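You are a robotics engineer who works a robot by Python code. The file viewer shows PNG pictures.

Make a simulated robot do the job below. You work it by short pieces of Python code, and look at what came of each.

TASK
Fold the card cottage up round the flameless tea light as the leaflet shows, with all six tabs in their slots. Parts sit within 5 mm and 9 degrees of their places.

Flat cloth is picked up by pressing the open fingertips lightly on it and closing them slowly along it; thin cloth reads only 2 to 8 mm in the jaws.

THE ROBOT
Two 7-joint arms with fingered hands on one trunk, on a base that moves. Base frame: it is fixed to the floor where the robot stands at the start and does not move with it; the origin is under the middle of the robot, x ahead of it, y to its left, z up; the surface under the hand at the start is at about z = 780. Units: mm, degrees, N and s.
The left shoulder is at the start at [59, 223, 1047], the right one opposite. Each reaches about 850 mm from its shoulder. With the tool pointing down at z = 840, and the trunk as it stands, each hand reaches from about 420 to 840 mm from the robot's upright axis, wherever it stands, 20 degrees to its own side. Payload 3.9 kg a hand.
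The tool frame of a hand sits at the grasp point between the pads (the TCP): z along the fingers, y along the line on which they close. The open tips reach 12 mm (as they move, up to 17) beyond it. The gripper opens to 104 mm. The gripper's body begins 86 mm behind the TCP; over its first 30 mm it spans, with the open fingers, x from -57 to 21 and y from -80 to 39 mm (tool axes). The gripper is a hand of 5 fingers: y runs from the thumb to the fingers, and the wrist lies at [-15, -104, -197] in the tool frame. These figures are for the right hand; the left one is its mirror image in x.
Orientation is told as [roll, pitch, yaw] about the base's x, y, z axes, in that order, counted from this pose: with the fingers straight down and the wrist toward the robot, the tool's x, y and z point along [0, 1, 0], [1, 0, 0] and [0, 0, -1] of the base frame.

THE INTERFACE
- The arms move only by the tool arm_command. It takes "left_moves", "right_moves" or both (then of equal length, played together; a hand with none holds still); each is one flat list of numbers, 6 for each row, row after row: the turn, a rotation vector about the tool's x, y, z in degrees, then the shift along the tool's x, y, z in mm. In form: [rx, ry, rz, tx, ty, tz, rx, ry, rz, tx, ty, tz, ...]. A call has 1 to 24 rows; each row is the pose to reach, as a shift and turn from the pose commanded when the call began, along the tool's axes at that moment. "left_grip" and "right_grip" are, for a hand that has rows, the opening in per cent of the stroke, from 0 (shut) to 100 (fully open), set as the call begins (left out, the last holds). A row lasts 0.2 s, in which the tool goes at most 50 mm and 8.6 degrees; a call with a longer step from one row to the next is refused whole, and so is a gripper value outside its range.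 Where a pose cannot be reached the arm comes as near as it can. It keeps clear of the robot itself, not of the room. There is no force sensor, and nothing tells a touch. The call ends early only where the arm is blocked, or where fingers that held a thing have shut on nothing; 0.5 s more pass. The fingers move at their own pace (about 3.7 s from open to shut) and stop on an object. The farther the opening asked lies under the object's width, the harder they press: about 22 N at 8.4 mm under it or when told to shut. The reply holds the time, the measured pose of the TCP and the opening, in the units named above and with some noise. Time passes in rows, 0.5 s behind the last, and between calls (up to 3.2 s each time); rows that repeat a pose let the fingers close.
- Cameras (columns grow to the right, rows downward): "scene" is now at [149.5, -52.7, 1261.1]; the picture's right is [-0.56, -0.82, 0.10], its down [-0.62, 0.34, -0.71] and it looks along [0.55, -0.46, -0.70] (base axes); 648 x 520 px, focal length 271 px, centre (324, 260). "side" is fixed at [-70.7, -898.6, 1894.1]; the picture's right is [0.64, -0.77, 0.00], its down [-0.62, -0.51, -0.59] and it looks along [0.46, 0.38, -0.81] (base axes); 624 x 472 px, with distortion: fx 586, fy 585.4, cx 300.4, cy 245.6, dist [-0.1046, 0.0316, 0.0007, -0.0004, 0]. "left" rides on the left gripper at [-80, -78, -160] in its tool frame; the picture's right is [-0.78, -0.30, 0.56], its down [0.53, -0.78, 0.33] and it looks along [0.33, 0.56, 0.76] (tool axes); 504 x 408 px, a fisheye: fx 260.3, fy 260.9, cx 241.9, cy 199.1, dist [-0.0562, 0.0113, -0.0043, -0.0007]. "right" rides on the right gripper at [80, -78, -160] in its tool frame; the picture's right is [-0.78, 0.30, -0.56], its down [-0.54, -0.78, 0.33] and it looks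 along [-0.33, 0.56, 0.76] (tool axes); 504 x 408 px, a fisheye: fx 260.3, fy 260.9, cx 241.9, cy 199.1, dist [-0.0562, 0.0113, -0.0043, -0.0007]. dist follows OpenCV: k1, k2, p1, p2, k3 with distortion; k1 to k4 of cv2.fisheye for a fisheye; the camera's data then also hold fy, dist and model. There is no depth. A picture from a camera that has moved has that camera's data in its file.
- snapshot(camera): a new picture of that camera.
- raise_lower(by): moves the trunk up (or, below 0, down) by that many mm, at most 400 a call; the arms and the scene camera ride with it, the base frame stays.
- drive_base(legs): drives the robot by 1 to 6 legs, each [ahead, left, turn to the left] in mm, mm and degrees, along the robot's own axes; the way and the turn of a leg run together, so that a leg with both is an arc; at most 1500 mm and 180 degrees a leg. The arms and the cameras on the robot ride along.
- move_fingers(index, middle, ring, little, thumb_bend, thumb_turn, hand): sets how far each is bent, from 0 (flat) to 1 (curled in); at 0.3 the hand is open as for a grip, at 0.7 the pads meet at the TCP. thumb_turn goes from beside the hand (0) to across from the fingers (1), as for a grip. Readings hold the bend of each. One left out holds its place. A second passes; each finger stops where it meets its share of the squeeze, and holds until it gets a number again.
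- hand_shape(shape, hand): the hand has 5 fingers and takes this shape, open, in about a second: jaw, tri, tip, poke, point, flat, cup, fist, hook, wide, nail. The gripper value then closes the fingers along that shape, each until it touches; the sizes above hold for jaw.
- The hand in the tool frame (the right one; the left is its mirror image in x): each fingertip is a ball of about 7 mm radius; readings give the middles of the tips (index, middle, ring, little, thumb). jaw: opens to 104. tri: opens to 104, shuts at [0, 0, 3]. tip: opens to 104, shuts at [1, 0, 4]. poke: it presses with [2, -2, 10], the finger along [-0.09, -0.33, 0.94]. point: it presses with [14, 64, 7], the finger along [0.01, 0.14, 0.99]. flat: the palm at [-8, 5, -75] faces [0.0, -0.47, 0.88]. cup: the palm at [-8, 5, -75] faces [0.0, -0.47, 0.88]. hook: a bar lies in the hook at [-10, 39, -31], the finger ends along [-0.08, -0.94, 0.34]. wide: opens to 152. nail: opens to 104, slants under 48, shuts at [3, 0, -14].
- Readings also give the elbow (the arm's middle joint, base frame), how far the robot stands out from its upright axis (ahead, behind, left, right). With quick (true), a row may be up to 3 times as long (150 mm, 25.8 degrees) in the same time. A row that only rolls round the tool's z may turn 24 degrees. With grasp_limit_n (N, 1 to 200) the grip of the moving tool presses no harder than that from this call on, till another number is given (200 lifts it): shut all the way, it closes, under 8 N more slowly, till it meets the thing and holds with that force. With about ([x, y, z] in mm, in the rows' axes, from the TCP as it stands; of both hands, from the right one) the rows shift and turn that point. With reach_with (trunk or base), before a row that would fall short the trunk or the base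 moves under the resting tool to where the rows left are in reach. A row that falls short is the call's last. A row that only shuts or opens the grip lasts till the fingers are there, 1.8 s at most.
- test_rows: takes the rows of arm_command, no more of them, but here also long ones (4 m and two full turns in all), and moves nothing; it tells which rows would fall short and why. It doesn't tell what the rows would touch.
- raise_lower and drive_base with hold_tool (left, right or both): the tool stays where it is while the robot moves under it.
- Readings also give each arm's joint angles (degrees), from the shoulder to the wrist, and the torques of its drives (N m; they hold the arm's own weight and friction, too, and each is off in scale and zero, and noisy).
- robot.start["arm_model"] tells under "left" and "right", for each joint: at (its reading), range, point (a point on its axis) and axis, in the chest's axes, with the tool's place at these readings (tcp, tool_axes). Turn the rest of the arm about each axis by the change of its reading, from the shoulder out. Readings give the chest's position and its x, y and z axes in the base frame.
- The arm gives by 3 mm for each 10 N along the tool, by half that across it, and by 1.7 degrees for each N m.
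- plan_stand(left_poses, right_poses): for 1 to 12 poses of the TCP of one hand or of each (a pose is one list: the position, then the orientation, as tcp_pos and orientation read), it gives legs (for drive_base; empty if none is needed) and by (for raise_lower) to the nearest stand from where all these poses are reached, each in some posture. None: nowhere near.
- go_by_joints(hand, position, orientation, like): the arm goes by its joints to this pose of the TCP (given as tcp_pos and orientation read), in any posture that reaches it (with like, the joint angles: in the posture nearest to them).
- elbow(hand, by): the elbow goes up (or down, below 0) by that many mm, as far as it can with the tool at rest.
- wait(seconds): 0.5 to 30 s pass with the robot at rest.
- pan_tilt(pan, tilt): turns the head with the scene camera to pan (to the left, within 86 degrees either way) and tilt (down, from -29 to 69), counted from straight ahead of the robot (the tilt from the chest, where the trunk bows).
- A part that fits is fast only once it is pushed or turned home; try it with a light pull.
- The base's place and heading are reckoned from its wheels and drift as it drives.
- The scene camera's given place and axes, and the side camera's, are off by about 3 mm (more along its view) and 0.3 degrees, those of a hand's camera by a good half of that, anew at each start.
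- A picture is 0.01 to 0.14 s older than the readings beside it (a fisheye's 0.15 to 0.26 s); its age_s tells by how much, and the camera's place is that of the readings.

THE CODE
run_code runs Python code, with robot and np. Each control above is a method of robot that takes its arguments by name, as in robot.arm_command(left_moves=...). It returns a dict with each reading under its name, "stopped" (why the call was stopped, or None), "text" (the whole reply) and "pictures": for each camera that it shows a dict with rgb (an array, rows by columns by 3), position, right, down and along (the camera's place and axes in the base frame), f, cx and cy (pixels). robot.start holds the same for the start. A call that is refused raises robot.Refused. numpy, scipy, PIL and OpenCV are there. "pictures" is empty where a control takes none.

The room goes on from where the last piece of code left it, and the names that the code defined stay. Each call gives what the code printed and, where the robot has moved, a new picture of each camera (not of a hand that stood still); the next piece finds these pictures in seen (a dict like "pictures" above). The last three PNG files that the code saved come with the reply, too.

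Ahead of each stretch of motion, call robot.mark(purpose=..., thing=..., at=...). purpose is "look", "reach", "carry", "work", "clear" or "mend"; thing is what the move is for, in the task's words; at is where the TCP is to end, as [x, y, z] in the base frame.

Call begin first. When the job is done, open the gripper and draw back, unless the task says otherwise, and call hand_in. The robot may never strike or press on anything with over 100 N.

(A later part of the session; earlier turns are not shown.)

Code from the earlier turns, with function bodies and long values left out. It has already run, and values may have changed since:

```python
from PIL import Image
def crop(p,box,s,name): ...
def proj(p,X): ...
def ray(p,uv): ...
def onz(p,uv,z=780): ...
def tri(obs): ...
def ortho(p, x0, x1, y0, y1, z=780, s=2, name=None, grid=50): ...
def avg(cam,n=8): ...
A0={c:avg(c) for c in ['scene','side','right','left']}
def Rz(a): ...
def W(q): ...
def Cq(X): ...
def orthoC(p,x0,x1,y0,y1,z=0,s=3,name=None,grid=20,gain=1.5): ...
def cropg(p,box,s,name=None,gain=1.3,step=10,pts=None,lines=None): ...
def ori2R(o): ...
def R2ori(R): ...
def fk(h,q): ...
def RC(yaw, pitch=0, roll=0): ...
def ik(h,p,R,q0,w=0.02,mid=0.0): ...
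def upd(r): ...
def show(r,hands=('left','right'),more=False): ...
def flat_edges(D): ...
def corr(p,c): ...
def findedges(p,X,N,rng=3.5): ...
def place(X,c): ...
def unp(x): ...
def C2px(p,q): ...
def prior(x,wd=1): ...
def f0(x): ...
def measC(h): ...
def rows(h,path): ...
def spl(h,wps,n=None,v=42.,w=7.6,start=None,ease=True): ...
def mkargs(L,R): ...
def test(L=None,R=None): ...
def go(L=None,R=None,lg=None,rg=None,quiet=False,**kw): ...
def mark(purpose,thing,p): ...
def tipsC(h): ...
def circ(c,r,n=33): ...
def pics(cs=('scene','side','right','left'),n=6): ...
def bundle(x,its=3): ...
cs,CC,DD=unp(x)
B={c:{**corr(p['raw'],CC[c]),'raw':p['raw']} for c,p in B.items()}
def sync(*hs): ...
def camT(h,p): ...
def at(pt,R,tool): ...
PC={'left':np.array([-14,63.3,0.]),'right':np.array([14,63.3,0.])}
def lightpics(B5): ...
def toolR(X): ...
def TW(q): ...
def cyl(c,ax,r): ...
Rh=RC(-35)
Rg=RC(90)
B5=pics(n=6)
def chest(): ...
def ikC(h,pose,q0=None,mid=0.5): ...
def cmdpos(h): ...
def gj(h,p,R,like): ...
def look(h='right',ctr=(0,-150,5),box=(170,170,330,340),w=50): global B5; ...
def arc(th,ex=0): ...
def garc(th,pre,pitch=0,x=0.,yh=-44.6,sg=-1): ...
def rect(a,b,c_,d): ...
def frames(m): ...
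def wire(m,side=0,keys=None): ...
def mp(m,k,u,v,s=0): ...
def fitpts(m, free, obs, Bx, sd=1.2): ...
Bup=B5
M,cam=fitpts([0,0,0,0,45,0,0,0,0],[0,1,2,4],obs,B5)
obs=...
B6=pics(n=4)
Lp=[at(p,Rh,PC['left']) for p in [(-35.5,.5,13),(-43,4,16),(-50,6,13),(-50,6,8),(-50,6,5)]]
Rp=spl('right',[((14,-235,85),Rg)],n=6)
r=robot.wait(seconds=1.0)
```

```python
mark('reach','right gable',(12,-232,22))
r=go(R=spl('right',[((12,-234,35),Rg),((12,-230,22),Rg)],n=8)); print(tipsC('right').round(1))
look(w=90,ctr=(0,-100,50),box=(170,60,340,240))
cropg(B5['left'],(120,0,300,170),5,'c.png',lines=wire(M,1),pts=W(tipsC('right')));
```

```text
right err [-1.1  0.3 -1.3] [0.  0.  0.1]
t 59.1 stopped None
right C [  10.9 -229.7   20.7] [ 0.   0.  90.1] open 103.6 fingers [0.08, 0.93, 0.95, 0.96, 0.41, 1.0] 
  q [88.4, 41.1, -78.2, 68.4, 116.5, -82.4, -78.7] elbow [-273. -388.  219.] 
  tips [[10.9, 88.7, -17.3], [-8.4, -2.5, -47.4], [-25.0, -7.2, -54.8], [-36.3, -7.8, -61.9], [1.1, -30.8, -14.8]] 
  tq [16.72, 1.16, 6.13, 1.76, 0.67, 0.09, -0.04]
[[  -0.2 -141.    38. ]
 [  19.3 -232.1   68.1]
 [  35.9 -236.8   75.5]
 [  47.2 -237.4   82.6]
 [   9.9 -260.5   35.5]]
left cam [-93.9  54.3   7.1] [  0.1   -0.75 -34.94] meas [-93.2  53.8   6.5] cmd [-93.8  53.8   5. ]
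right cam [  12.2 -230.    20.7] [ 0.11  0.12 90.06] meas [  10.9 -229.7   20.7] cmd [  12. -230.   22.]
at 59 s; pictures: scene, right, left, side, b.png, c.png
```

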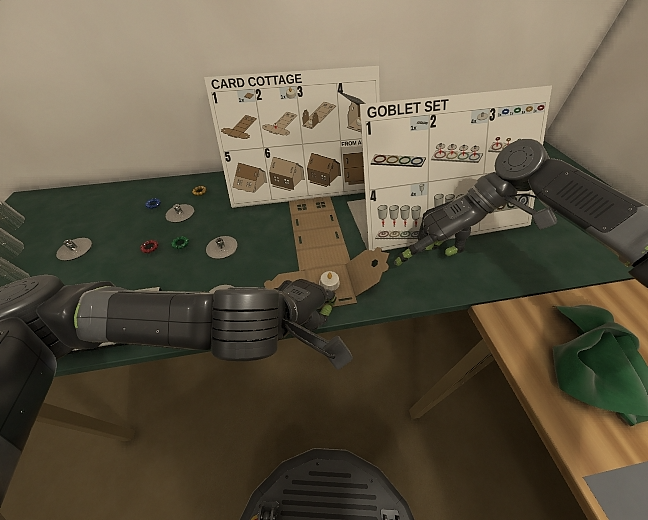

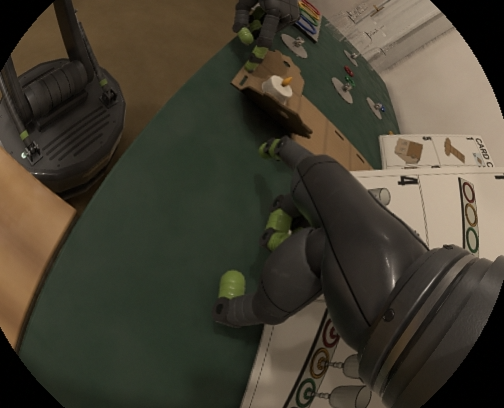

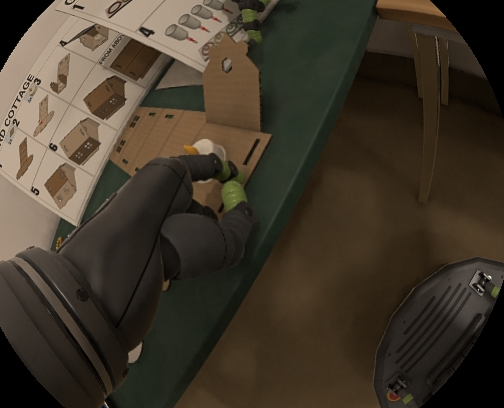

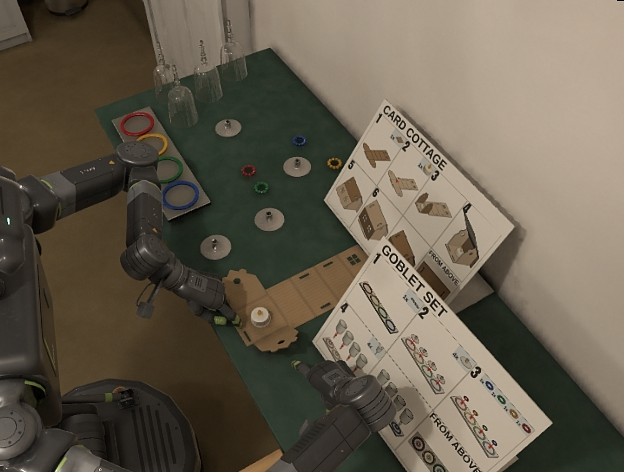

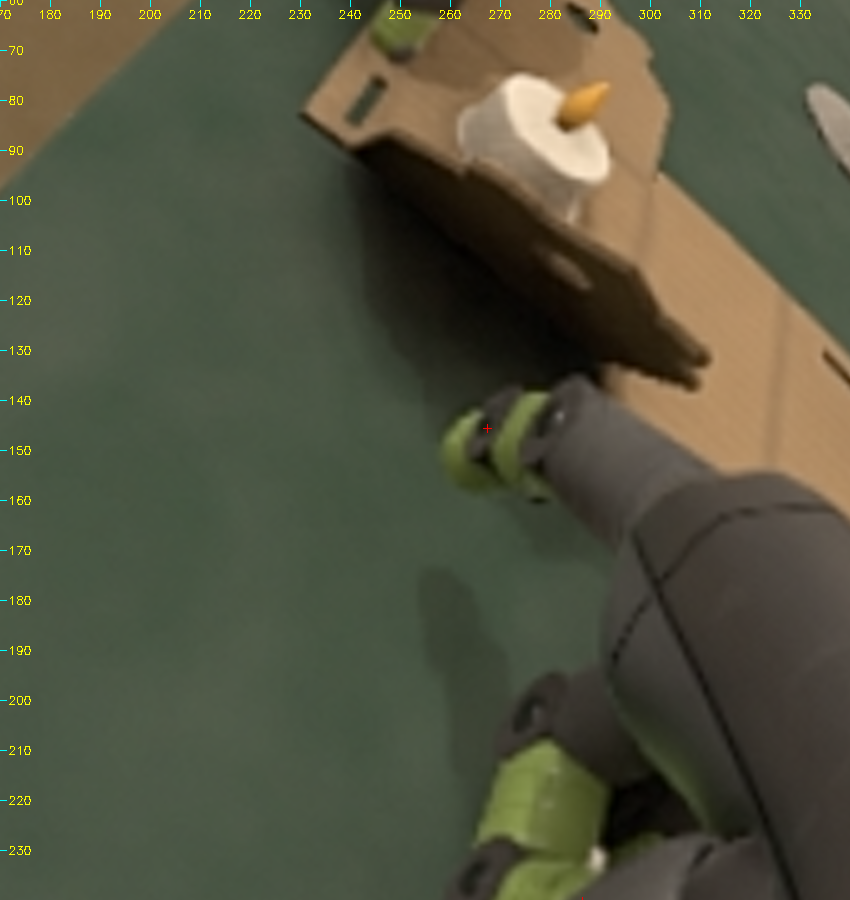

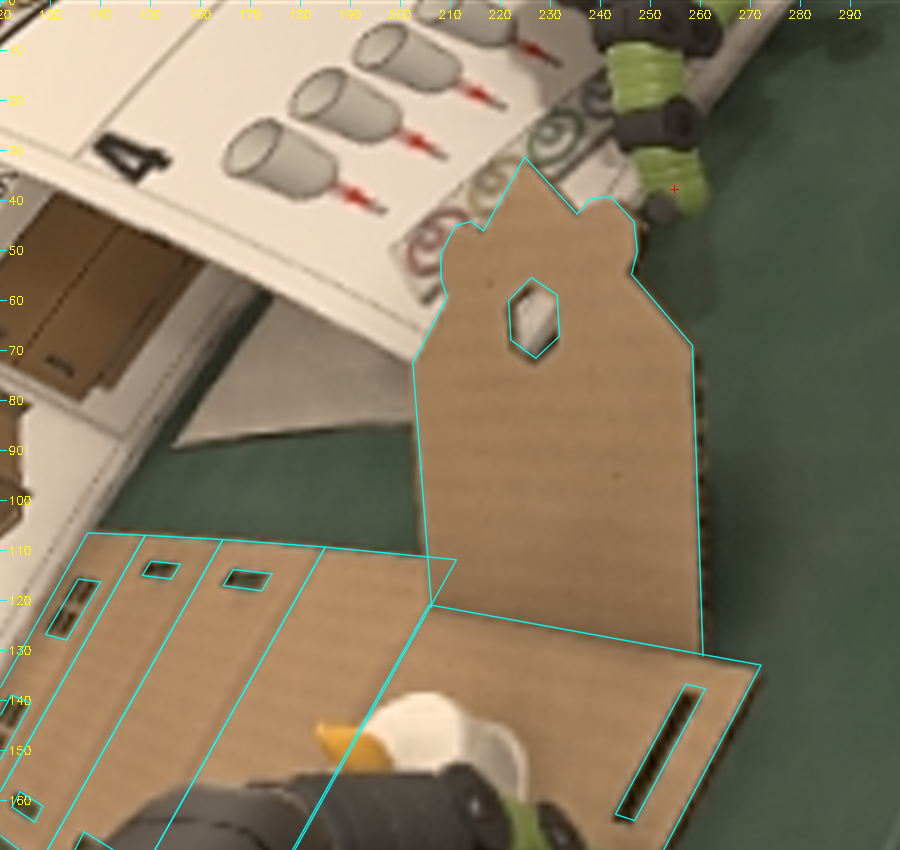

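```python
IX={'right':np.array([11.3,93,-21.]),'left':np.array([-11.3,93,-21.])}
def gpush(th,k='gr',rr=85,off=8,pitch=None,yaw=None,u=0):
    m=M.copy(); m[4 if k=='gr' else 3]=th; o,a,b,n=frames(m)[k]; h='right' if k=='gr' else 'left'
    if pitch is None: pitch=np.interp(th,[40,90],[-8,0])
    return at(o+u*a+rr*b-off*n,RC(yaw if yaw is not None else (90 if k=='gr' else -90),pitch),IX[h])
Rp=spl('right',[gpush(39)],n=2)+[gpush(t) for t in (47,58,71,84,97,109,119,126,130,132)]
test(R=Rp); mark('work','right gable',Rp[-1][0])
r=go(R=Rp); print(tipsC('right').round(1))
look(w=90,ctr=(0,-20,40),box=(150,90,320,270))
m=M.copy(); m[4]=132
cropg(B5['left'],(120,60,300,230),5,'c.png',lines=wire(m,-1,['floor','gr']),pts=W(tipsC('right')));
cropg(B5['right'],(150,90,320,270),5,'b.png',lines=wire(m,-1,['floor','gr']),pts=W(tipsC('right')));
```

```text
every row is in reach
right fingertips at the last pose, as now bent (base frame): [[358.0, -436.0, 845.0], [345.0, -529.0, 875.0], [359.0, -538.0, 883.0], [369.0, -543.0, 890.0], [327.0, -551.0, 843.0]]
right err [-0.3  0.1 -0.5] [ 0.2 -0.2  0.1]
t 62.0 stopped None
right C [ 11.4 -85.6  47.8] [-0.2 -0.2 90.1] open 105.0 fingers [0.05, 0.93, 0.95, 0.96, 0.41, 1.0] 
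  q [91.6, 31.7, -80.8, 80.4, 113.4, -72.6, -58.8] elbow [-233. -345.  228.] 
  tips [[11.8, 89.8, -17.3], [-8.4, -2.5, -47.4], [-25.0, -7.2, -54.8], [-36.3, -7.8, -61.9], [1.1, -30.8, -14.8]] 
  tq [16.93, 0.0, 6.62, 1.55, 0.61, 0.38, -0.05]
[[  -0.7    4.1   65.4]
 [  19.6  -88.2   95.2]
 [  36.2  -92.9  102.7]
 [  47.5  -93.5  109.8]
 [  10.3 -116.4   62.5]]
left cam [-93.9  54.6   7. ] [  0.07  -0.75 -35.  ] meas [-93.2  54.2   6.3] cmd [-93.8  53.8   5. ]
right cam [ 12.2 -84.4  46.7] [ 0.01 -0.27 89.99] meas [ 11.4 -85.6  47.8] cmd [ 11.7 -85.6  48.3]
at 62 s; pictures: scene, right, side, c.png, b.png
```

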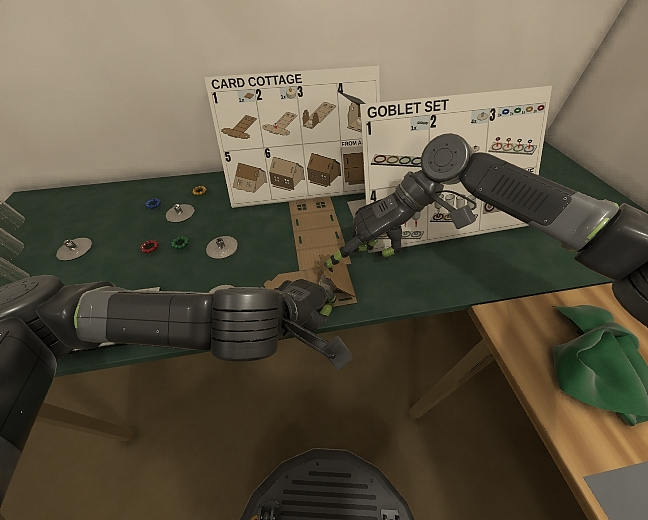

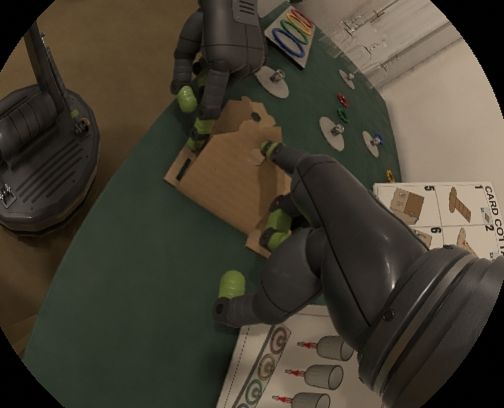

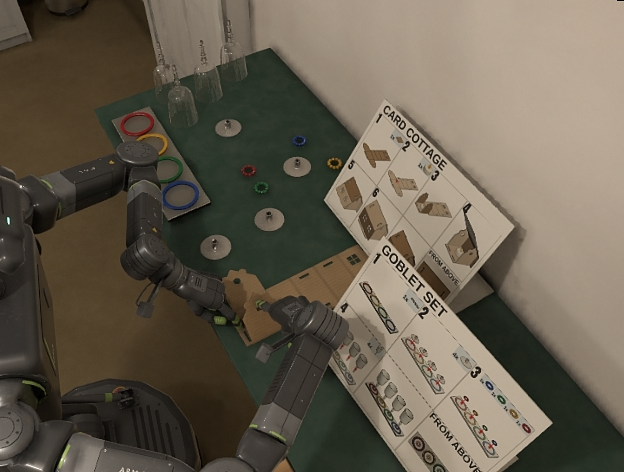

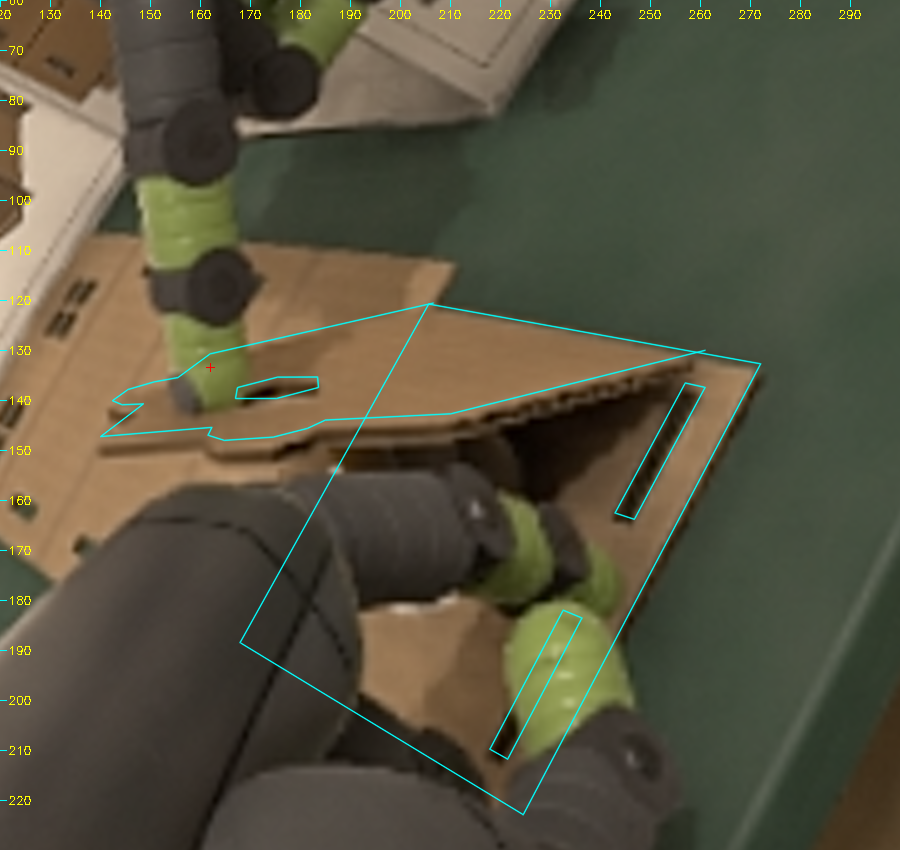

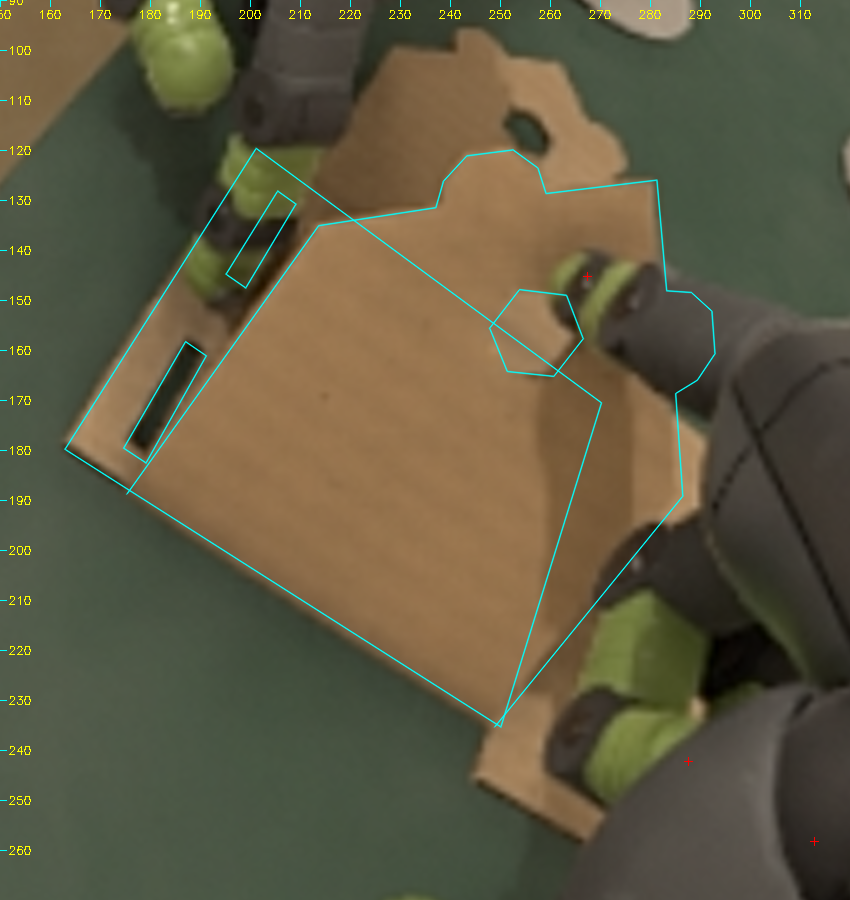

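```python
TK=2.0
Rp=[gpush(t,pitch=0) for t in (124,110,95,82,73,70)]
mark('work','right gable',Rp[-1][0])
r=go(R=Rp); print(tipsC('right').round(1))
look(w=90,ctr=(0,-20,40),box=(150,90,320,270))
m=M.copy(); m[4]=85
cropg(B5['left'],(120,10,300,180),5,'c.png',lines=wire(m,1,['floor','gr']),pts=W(tipsC('right')));
cropg(B5['right'],(170,60,340,240),5,'b.png',lines=wire(m,-1,['floor','gr']),pts=W(tipsC('right')));
```

```text
right err [ 0.7 -1.5  0.1] [ 0.3 -0.2  0.1]
t 63.8 stopped None
right C [  13.3 -174.6   57.2] [-0.2 -0.3 90.1] open 106.9 fingers [0.04, 0.93, 0.95, 0.96, 0.41, 1.0] 
  q [91.7, 38.6, -78.4, 75.0, 116.6, -80.1, -69.1] elbow [-260. -374.  235.] 
  tips [[10.8, 91.5, -20.0], [-8.4, -2.5, -47.4], [-25.0, -7.2, -54.8], [-36.3, -7.8, -61.9], [1.1, -30.8, -14.8]] 
  tq [16.75, -0.31, 6.32, 0.83, 0.54, 0.15, -0.01]
[[   2.2  -83.2   77.6]
 [  21.5 -177.3  104.6]
 [  38.1 -182.   112. ]
 [  49.4 -182.6  119.2]
 [  12.2 -205.5   71.8]]
left cam [-94.   54.3   7.5] [  0.07  -0.82 -35.01] meas [-93.4  53.9   6.8] cmd [-93.8  53.8   5. ]
right cam [  14.  -173.5   57.3] [-0.01 -0.3  90.01] meas [  13.3 -174.6   57.2] cmd [  12.6 -173.1   57.1]
at 64 s; pictures: scene, right, left, side, c.png, b.png
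```

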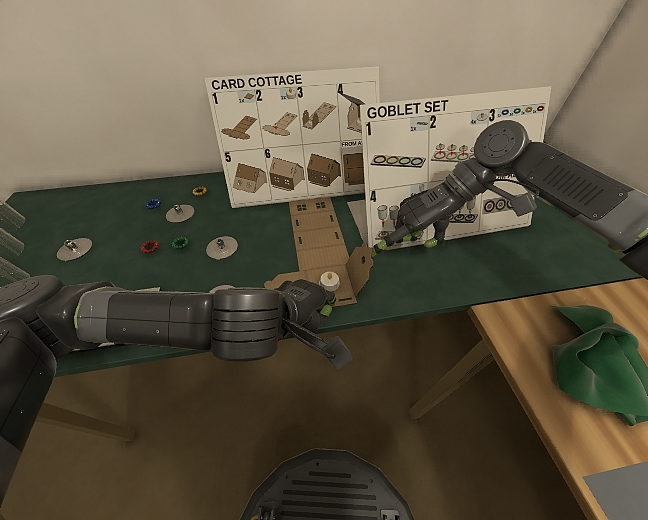

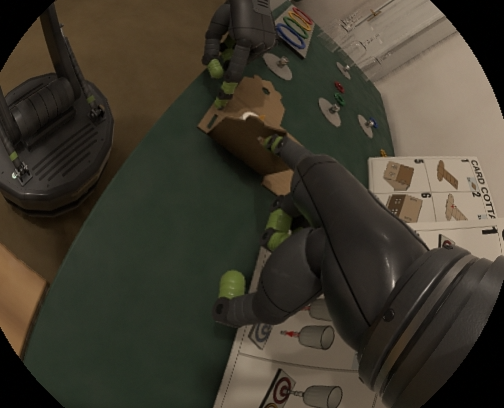

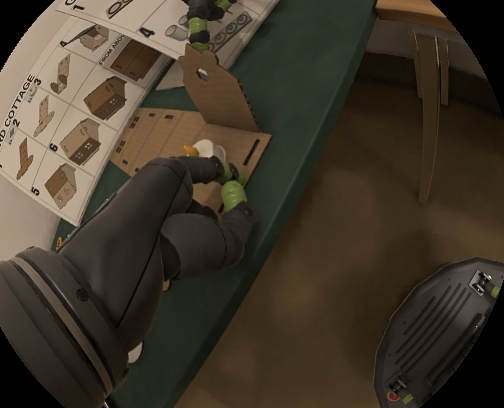

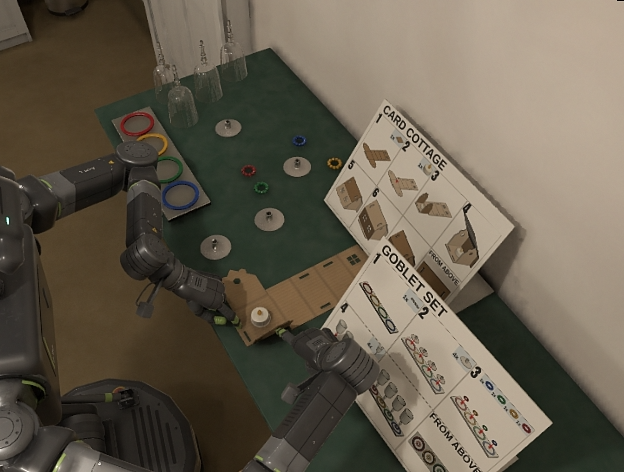

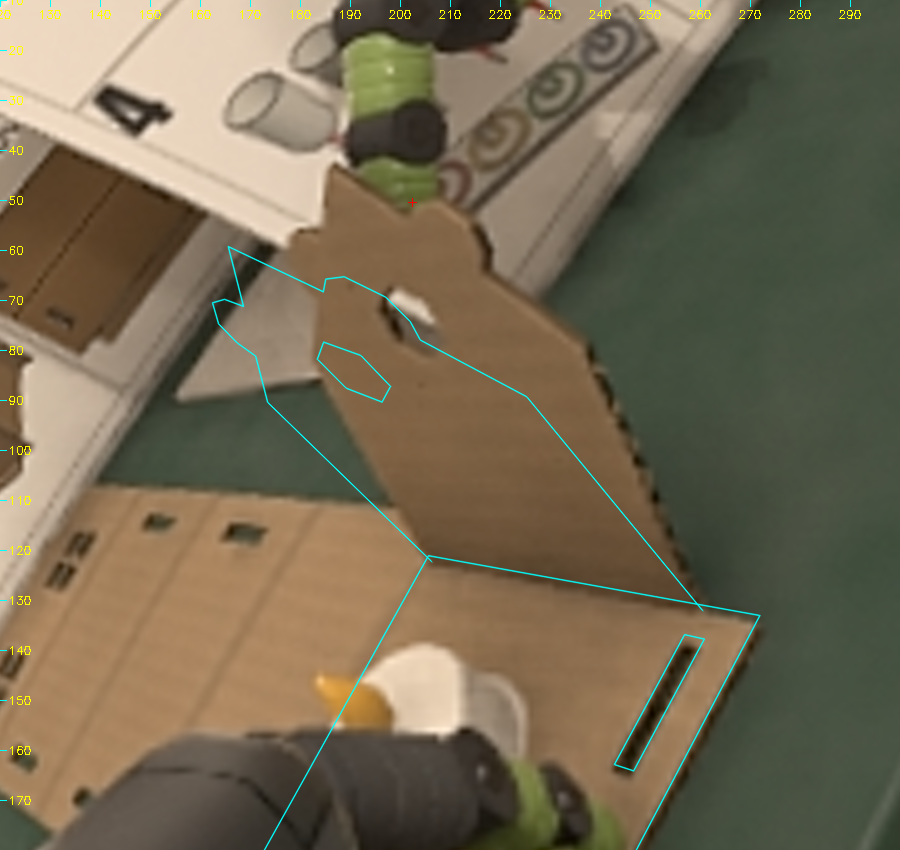

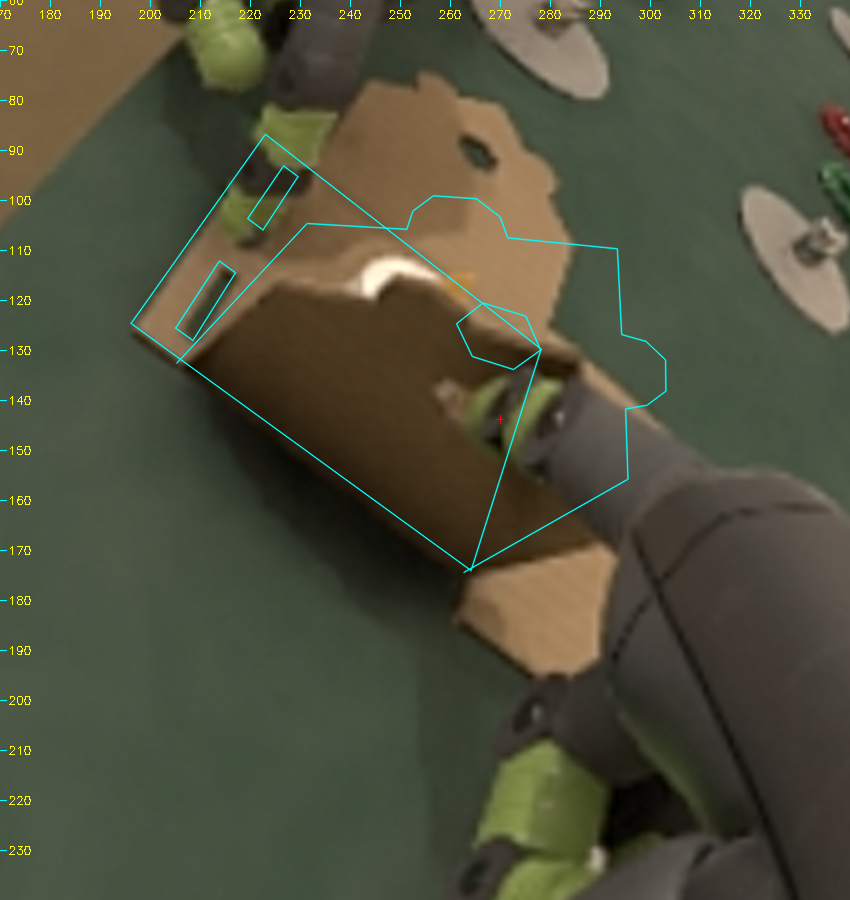

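```python
Rp=[gpush(t,pitch=0) for t in (62,52,44,38)]
mark('clear','right gable',Rp[-1][0])
r=go(R=Rp); print(tipsC('right').round(1))
look(w=90,ctr=(0,-20,40),box=(150,90,320,270))
m=M.copy(); m[4]=43.3
cropg(B5['left'],(120,0,300,170),5,'c.png',lines=wire(m,1,['floor','gr']),pts=W(tipsC('right')));
cropg(B5['right'],(170,60,340,240),5,'b.png',lines=wire(m,-1,['floor','gr']),pts=W(tipsC('right')));
```

```text
right err [ 0.3  0.1 -1.6] [ 0.3 -0.2  0.1]
t 65.0 stopped None
right C [  13.2 -208.4   24.4] [-0.2 -0.3 90.1] open 106.8 fingers [0.04, 0.93, 0.95, 0.96, 0.41, 1.0] 
  q [89.4, 40.1, -79.8, 70.4, 117.3, -80.2, -76.3] elbow [-270. -378.  224.] 
  tips [[10.8, 91.5, -20.0], [-8.4, -2.5, -47.4], [-25.0, -7.2, -54.8], [-36.3, -7.8, -61.9], [1.1, -30.8, -14.8]] 
  tq [16.69, 0.71, 6.38, 1.63, 0.55, 0.22, -0.04]
[[   2.1 -117.    44.8]
 [  21.4 -211.1   71.8]
 [  38.  -215.8   79.2]
 [  49.3 -216.4   86.4]
 [  12.1 -239.3   39. ]]
left cam [-93.9  54.2   7.2] [  0.09  -0.77 -34.98] meas [-93.3  53.9   6.5] cmd [-93.8  53.8   5. ]
right cam [  13.  -208.    24.6] [ 0.11 -0.18 90.11] meas [  13.2 -208.4   24.4] cmd [  12.9 -208.5   26. ]
at 65 s; pictures: scene, right, left, side, c.png, b.png
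```

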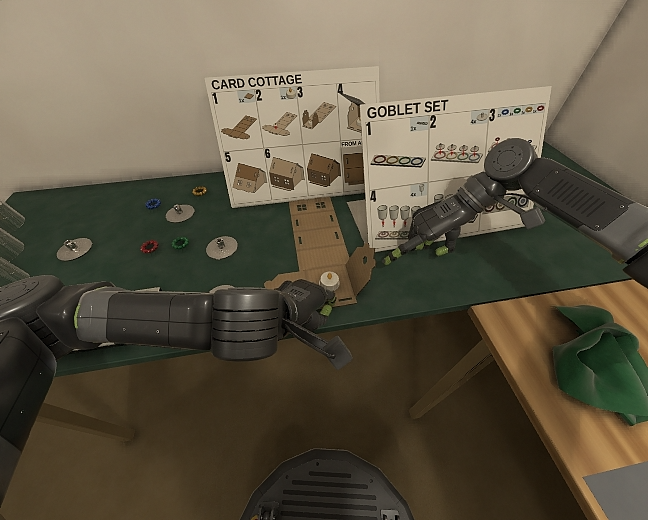

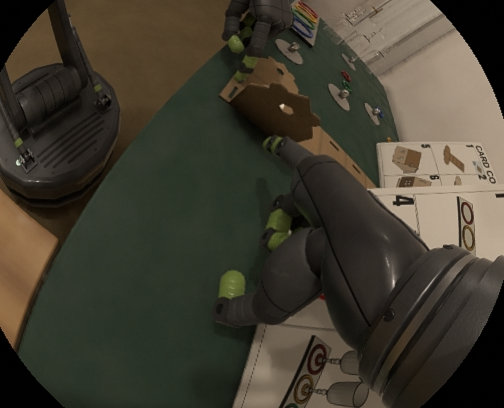

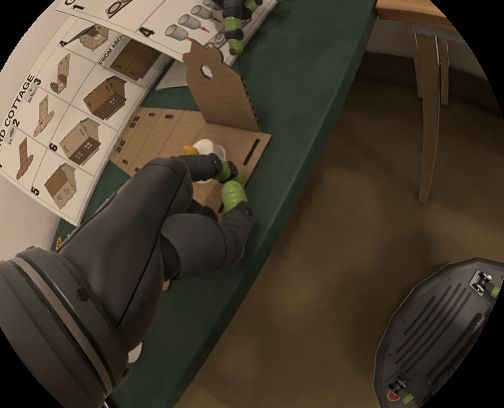

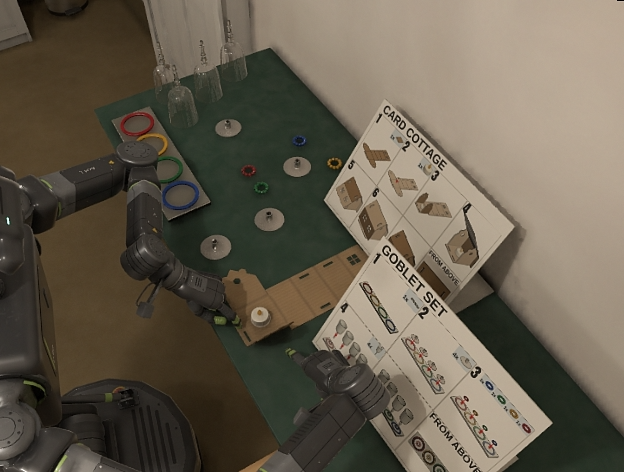

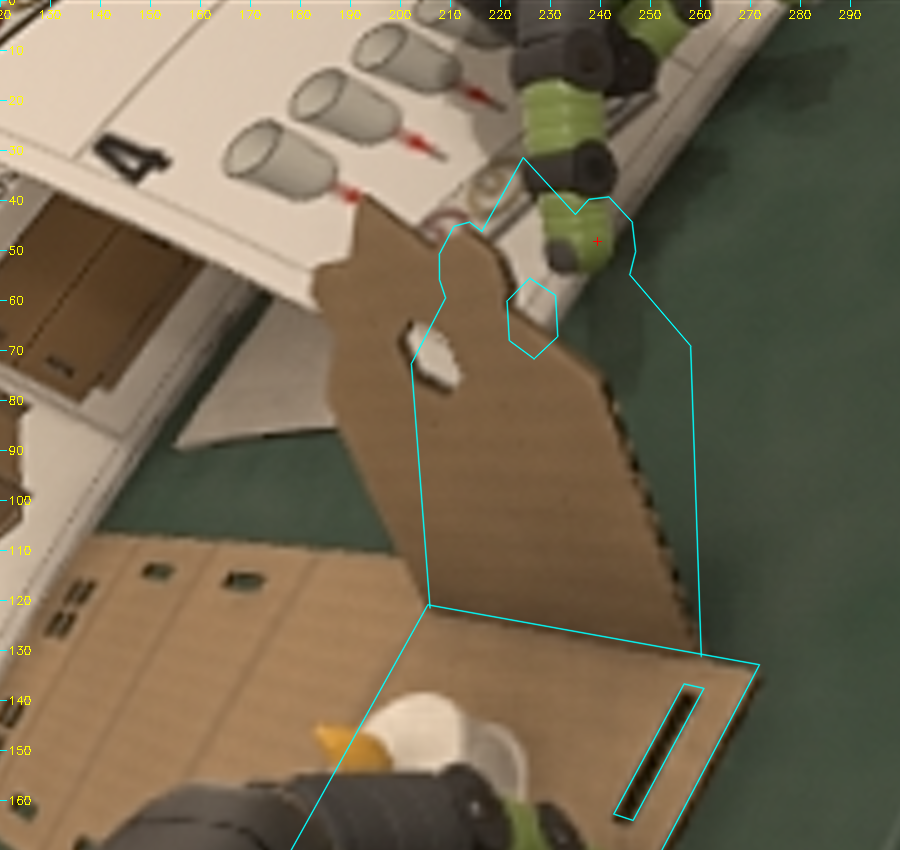

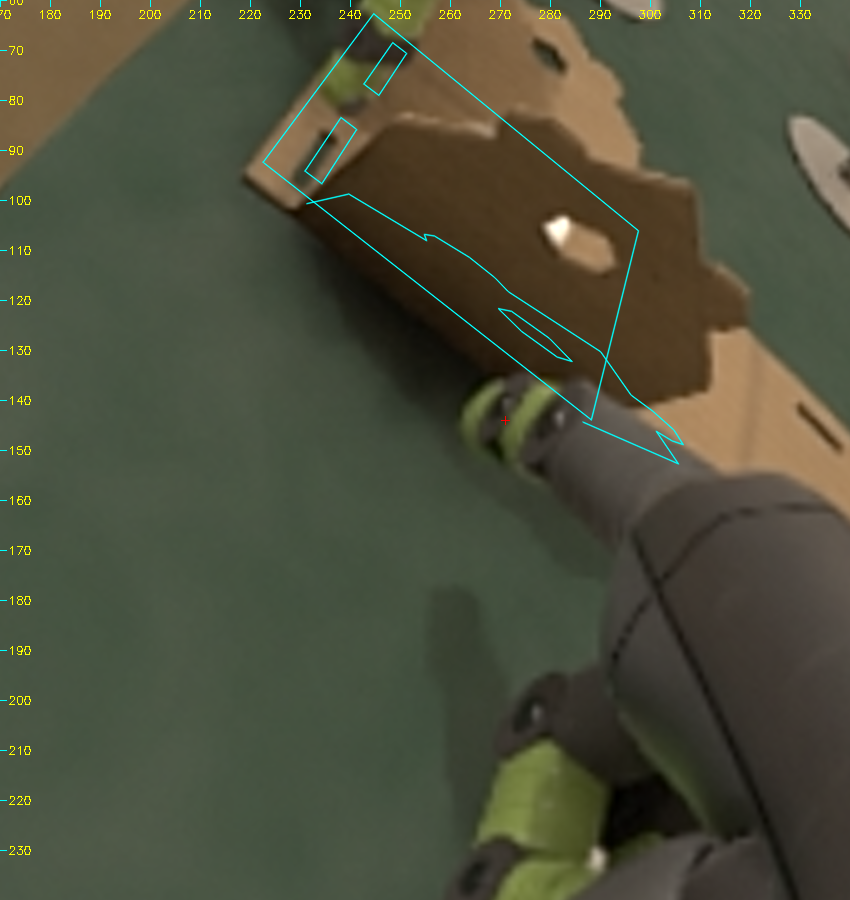

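```python
obs=[('left','gr',0,101.9,1,(192.3,39.3)),('left','gr',-43,59,1,(240,76.5)),('left','gr',0,66.5,1,(206.2,71.6)),('left','floor',-57,-45,1,(271.5,133.7)),('left','floor',44,-44.5,1,(205.7,121.7))]
M,_=fitpts(M,[4],obs,B5)
a=orthoC(B['left'],-60,60,130,270,z=0,s=5,grid=10); b=orthoC(corr(A0['left'],CC['left']),-60,60,130,270,z=0,s=5,grid=10); Image.fromarray(np.hstack([a,b])).save('a.png')
u=proj(B5['right'],W([1.5,224,3])).astype(int); cropg(B5['right'],(u[0]-35,u[1]-30,u[0]+35,u[1]+30),10,'b.png',lines=[circ([1.5,224,0],37)])
Rhr=RC(6); hvR=at((-36,1,32),Rhr,PC['right'])
Rp1=spl('right',[((-45,-195,36),RC(70)),((-95,-135,42),RC(42))],n=9)
Rp2=spl('right',[((-112,-65,40),RC(20)),hvR],start=Rp1[-1],n=10)
Lp1=spl('left',[((-93,57,28),Rh),((-65,105,42),RC(-58))],n=9)
Lp2=spl('left',[((0,129,22),RC(-90))],start=Lp1[-1],n=10)
test(Lp1+Lp2,Rp1+Rp2)
for p,R in Rp1+Rp2: print((p+R@PC['right']).round(),(p+R@[-58,41,-30]).round(),end=' | ')
```

```text
fit [ 0.5  1.4  0.5  0.  65.8  0.   0.   0.   0. ] sd [0.37] res [-0.1  0.2 -0.2 -0.2  0.  -0.5  0.3  0.1 -0.1  0.3]
every row is in reach
left fingertips at the last pose, as now bent (base frame): [[366.0, -371.0, 802.0], [412.0, -314.0, 859.0], [426.0, -316.0, 865.0], [439.0, -320.0, 869.0], [373.0, -340.0, 829.0]]
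right fingertips at the last pose, as now bent (base frame): [[350.0, -435.0, 832.0], [253.0, -431.0, 859.0], [245.0, -446.0, 867.0], [241.0, -456.0, 874.0], [229.0, -415.0, 827.0]]
[  -9. -144.   28.] [  62. -170.   58.] | [ -21. -140.   32.] [  46. -174.   62.] | [ -31. -134.   35.] [  32. -175.   65.] | [ -39. -129.   37.] [  19. -177.   67.] | [ -45. -121.   38.] [   8. -175.   68.] | [ -51. -111.   40.] [  -4. -170.   70.] | [-55. -98.  41.] [ -15. -162.   71.] | [-57. -87.  42.] [ -23. -154.   72.] | [-57. -82.  42.] [ -26. -151.   72.] | [-59. -77.  42.] [ -30. -146.   72.] | [-61. -67.  42.] [ -37. -138.   72.] | [-62. -57.  41.] [ -43. -130.   71.] | [-61. -47.  41.] [ -48. -121.   71.] | [-59. -37.  40.] [ -51. -112.   70.] | [-57. -28.  40.] [ -54. -103.   70.] | [-52. -19.  38.] [-55. -94.  68.] | [-45. -10.  36.] [-54. -84.  66.] | [-39.  -2.  33.] [-52. -76.  63.] | [-36.   1.  32.] [-51. -73.  62.] |
at 65 s; pictures: scene, side, a.png, b.png
```

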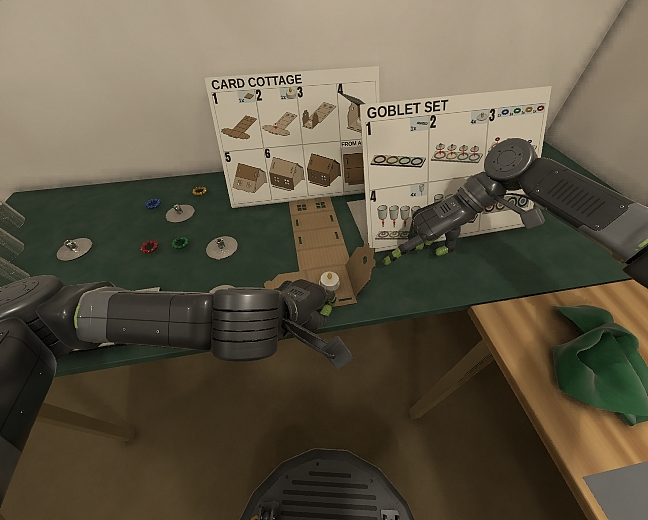

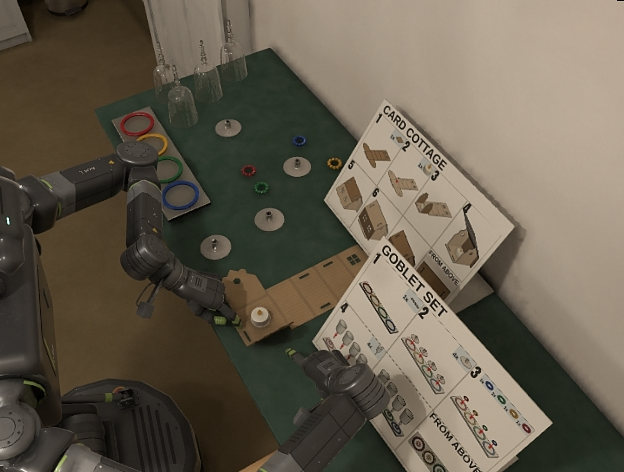

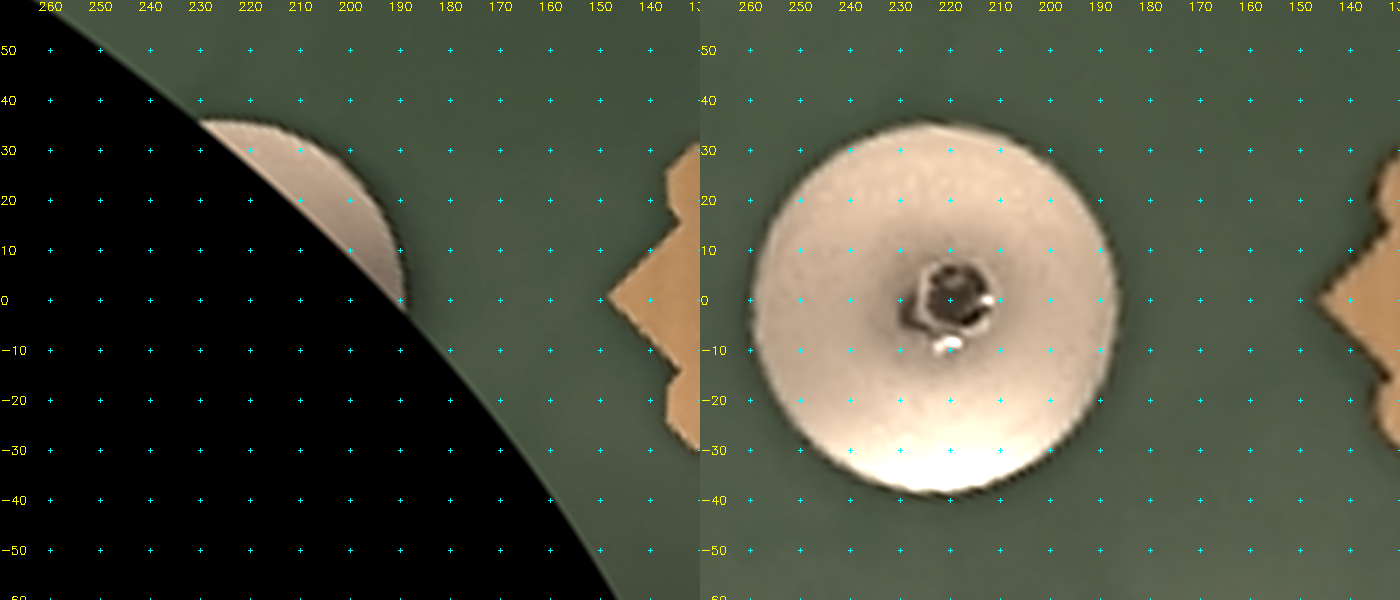

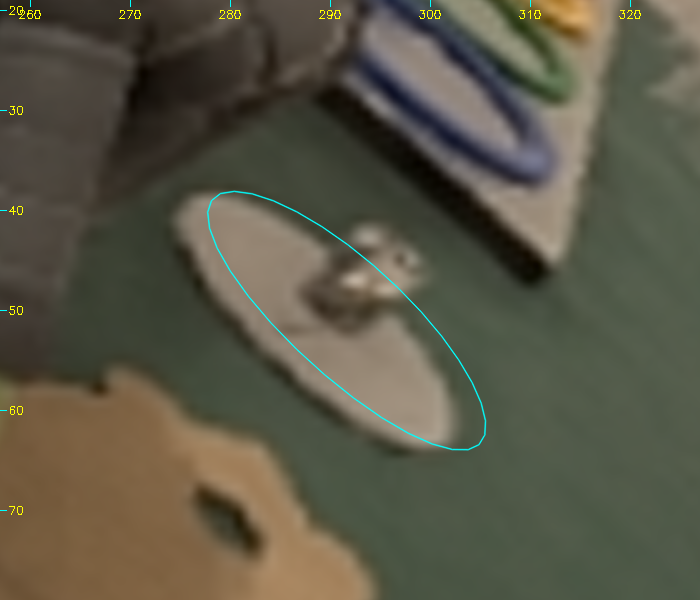

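```python
Rp1=spl('right',[((-50,-195,36),RC(70)),((-106,-135,42),RC(42))],n=9)
Rp2=spl('right',[((-120,-65,40),RC(20)),hvR],start=Rp1[-1],n=10)
Lp1=spl('left',[((-93,57,28),Rh),((-65,105,46),RC(-58))],n=9)
Lp2=spl('left',[((1,129,20),RC(-90))],start=Lp1[-1],n=10)
mark('reach','left gable',Lp2[-1][0])
upd(robot.hand_shape(shape='point',hand='right'))
r=go(Lp1,Rp1,quiet=True)
upd(robot.hand_shape(shape='nail',hand='left'))
r=go(Lp2,Rp2+[at((-36,1,z),Rhr,PC['right']) for z in (18,9,5.3)],lg=42)
print(tipsC('right').round(1)); print(tipsC('left').round(1))
```

```text
left err [ 0.9 -1.2 -0.4] [-0.4  0.1  0.1]
right err [ 0.5  2.2 -1.6] [ 0.2 -0.2 -0.2]
left err [0.3 0.3 0. ] [-0.3 -0.3  0.2]
right err [-0.1  1.   2.5] [ 0.4 -0.5 -0.1]
t 73.1 stopped None
left C [  1.3 129.3  20. ] [  0.3  -0.3 -89.8] open 44.4 nail [0.63, 0.93, 0.95, 0.96, 0.4, 1.0] 
  q [79.9, 53.2, -73.0, 108.4, 95.4, -60.6, -28.0] elbow [-131.  502.  198.] 
  tips [[-1.0, 29.4, -14.0], [9.0, -3.6, -46.7], [25.0, -7.5, -55.6], [36.2, -7.7, -62.8], [-0.5, -29.6, -14.3]] 
  tq [12.34, 2.35, 7.71, 2.2, 0.33, 0.73, 0.02]
right C [-97.6 -18.5   7.8] [ 0.3 -0.5  5.9] open 0.0 point [0.28, 1.0, 1.0, 1.0, 0.98, 0.87] 
  q [86.4, 31.7, -90.5, 131.6, 39.3, -85.9, 81.9] elbow [-237. -349.  200.] 
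  tips [[14.1, 63.4, -0.4], [-10.6, -6.9, -57.8], [-25.1, -9.6, -61.7], [-37.0, -10.5, -66.8], [18.3, 31.2, -27.2]] 
  tq [11.02, 0.46, 4.21, 1.24, -0.5, 0.09, -0.16]
[[ -36.     2.     8.8]
 [-103.8  -30.1   65.5]
 [-105.   -44.9   69.3]
 [-104.7  -56.8   74.3]
 [ -68.6    2.7   35.4]]
[[  0.3  99.9  34.1]
 [ 10.  133.1  66.7]
 [ 26.  137.2  75.7]
 [ 37.1 137.4  82.9]
 [  0.6 158.9  34.1]]
at 73 s; pictures: scene, right, left, side
```

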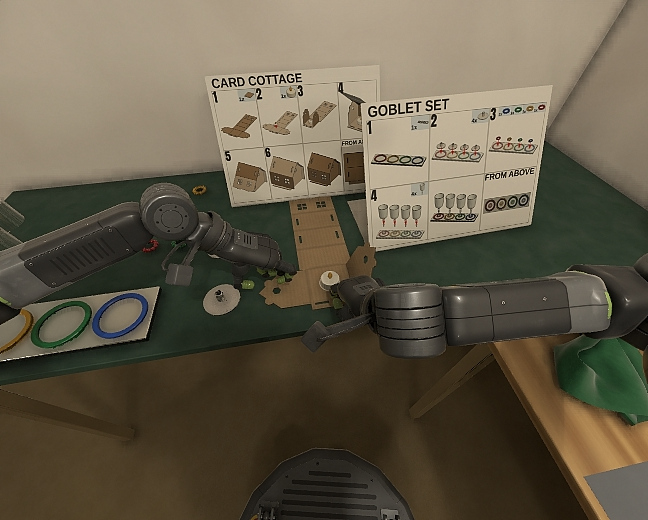

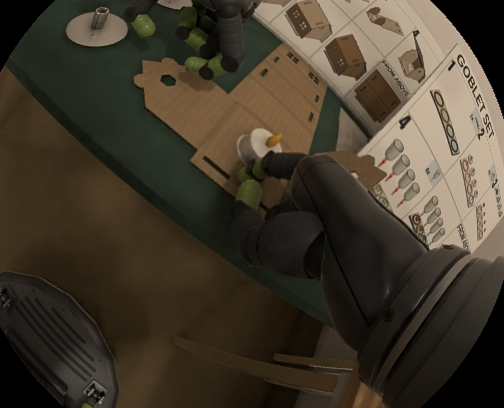

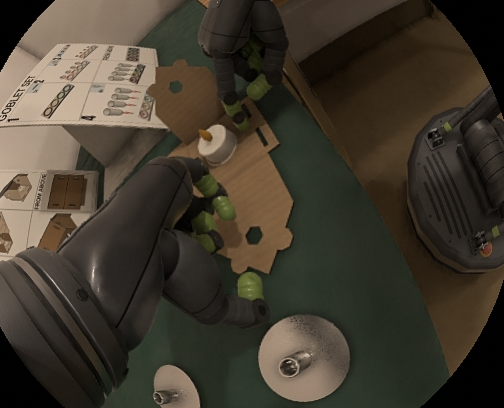

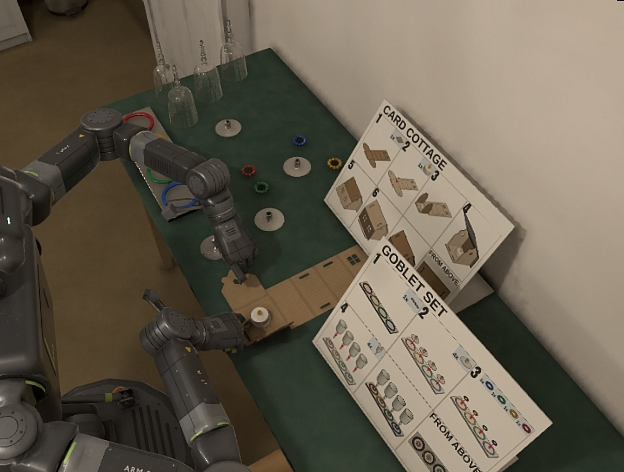

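```python
B5=pics(('left','right'),n=4)
cropg(B5['left'],(230,230,310,330),8,'a.png',lines=wire(M,1,['gl']),pts=W(tipsC('left')))
Rl=RC(-90)
def larc(t,pre,pi): return garc(t,pre,pi,x=-.3,yh=46.2,sg=1)
a0=larc(0,3.3,0)[0]; print(a0)
Lp=spl('left',[(a0+[1,9,5],Rl)],n=3)+[(a0+d,Rl) for d in [(1,8.5,.5),(.9,7.5,-1.3),(.6,5,-1.3),(.3,2.5,-1.3),(0,.8,-1.3),(0,0,-1.3)]]
La=[larc(t,pre,pi) for t,pre,pi in [(1.5,3.3,0),(4,3.3,0),(9,3.3,0),(16,3.3,0),(24,3.2,0),(33,3.1,1),(42,3,3),(51,2.9,5),(60,2.8,8),(69,2.7,12),(78,2.6,16),(87,2.5,21),(96,2.5,26),(104,2.5,31),(110,2.5,35),(112,2.5,36)]]
test(Lp+La[1:])
```

```text
[  0.5 121.2  -6.8]
every row is in reach
left fingertips at the last pose, as now bent (base frame): [[343.0, -473.0, 848.0], [355.0, -469.0, 894.0], [369.0, -477.0, 902.0], [379.0, -484.0, 908.0], [359.0, -429.0, 883.0]]
at 73 s; pictures: scene, side, a.png
```

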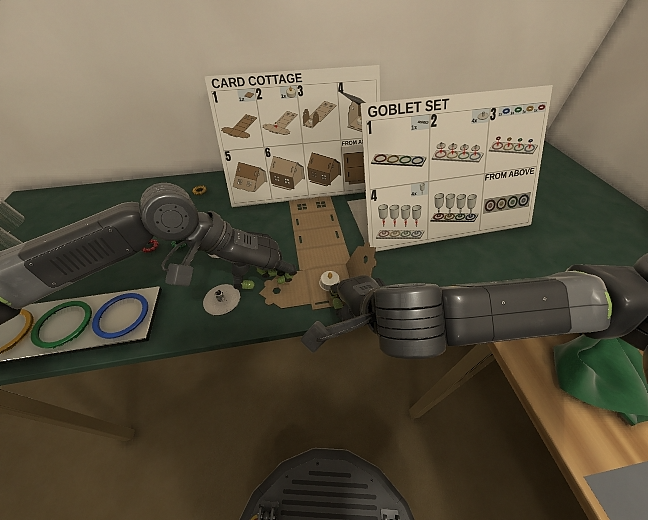

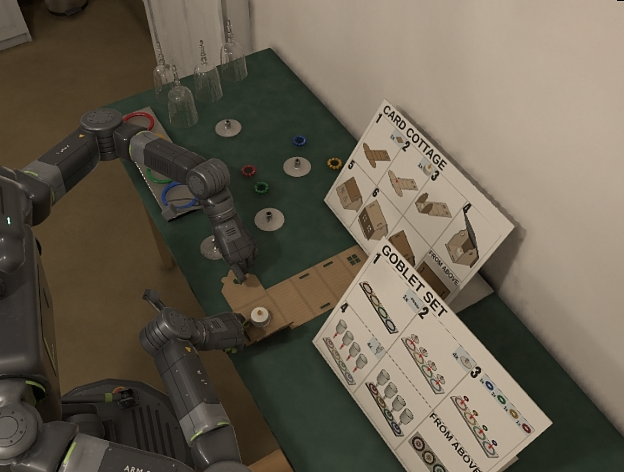

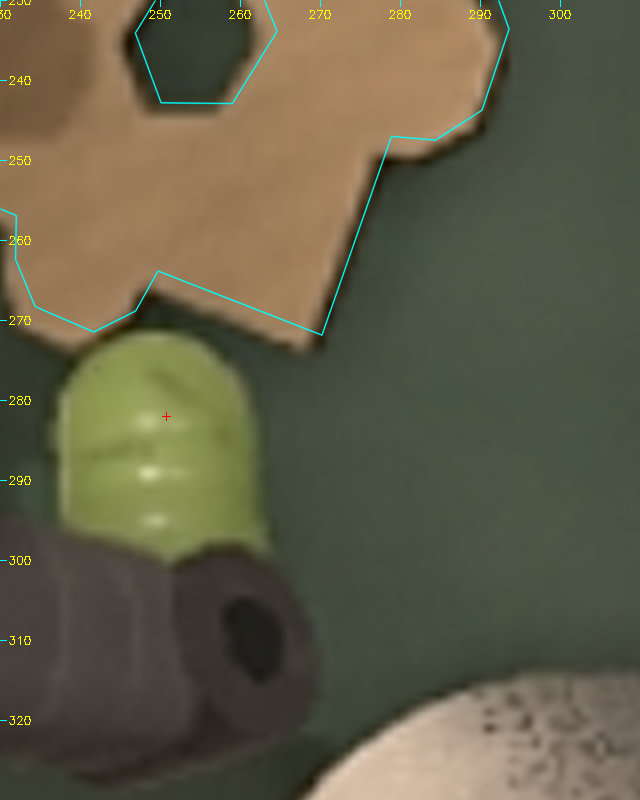

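```python
def larc(t,pre,pi): return garc(t,pre,pi,x=.5,yh=46.2,sg=1)
a0=larc(0,3.5,0)[0]
Lp=spl('left',[(a0+[1,9,5],Rl)],n=3)+[(a0+d,Rl) for d in [(1,8.5,.5),(.9,7.5,-1.5),(.6,5,-1.5),(.3,2.5,-1.5),(0,.8,-1.5),(0,0,-1.5)]]
La=[larc(t,pre,pi) for t,pre,pi in [(1.5,3.5,0),(4,3.5,0),(9,3.5,0),(16,3.4,0),(24,3.3,0),(33,3.2,1),(42,3.1,3),(51,3,5),(60,2.9,8),(69,2.8,12),(78,2.7,16),(87,2.6,21),(96,2.6,26),(104,2.6,31),(110,2.6,35),(112,2.6,36)]]
mark('work','left gable',La[-1][0])
upd(robot.move_fingers(index=0.92,hand='left'))
r=go(Lp+La[:3])
look('left',ctr=(0,135,10),box=(190,180,330,340),w=50)
```

```text
left err [-0.5 -0.3 -0.1] [-0.2 -0.3  0.1]
t 77.4 stopped None
left C [  0.8 119.5   8.5] [  0.3  -0.2 -89.9] open 17.2 fingers [0.87, 0.93, 0.95, 0.96, 0.4, 1.0] 
  q [78.4, 51.5, -73.2, 107.5, 93.3, -59.7, -27.6] elbow [-130.  497.  190.] 
  tips [[-5.7, -7.1, -34.7], [9.0, -3.6, -46.7], [25.0, -7.5, -55.6], [36.2, -7.7, -62.8], [-0.9, -30.8, -14.2]] 
  tq [13.68, 1.13, 7.7, 4.2, 0.75, 1.05, 0.18]
left cam [  3.2 121.5   7.3] [  0.33  -0.01 -89.96] meas [  0.8 119.5   8.5] cmd [  1.3 119.8   8.6]
right cam [-96.  -19.8   7.8] [ 0.1  -0.66  5.77] meas [-96.7 -20.6   7.6] cmd [-97.5 -19.5   5.3]
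at 77 s; pictures: scene, right, left, side, b.png, c.png
```

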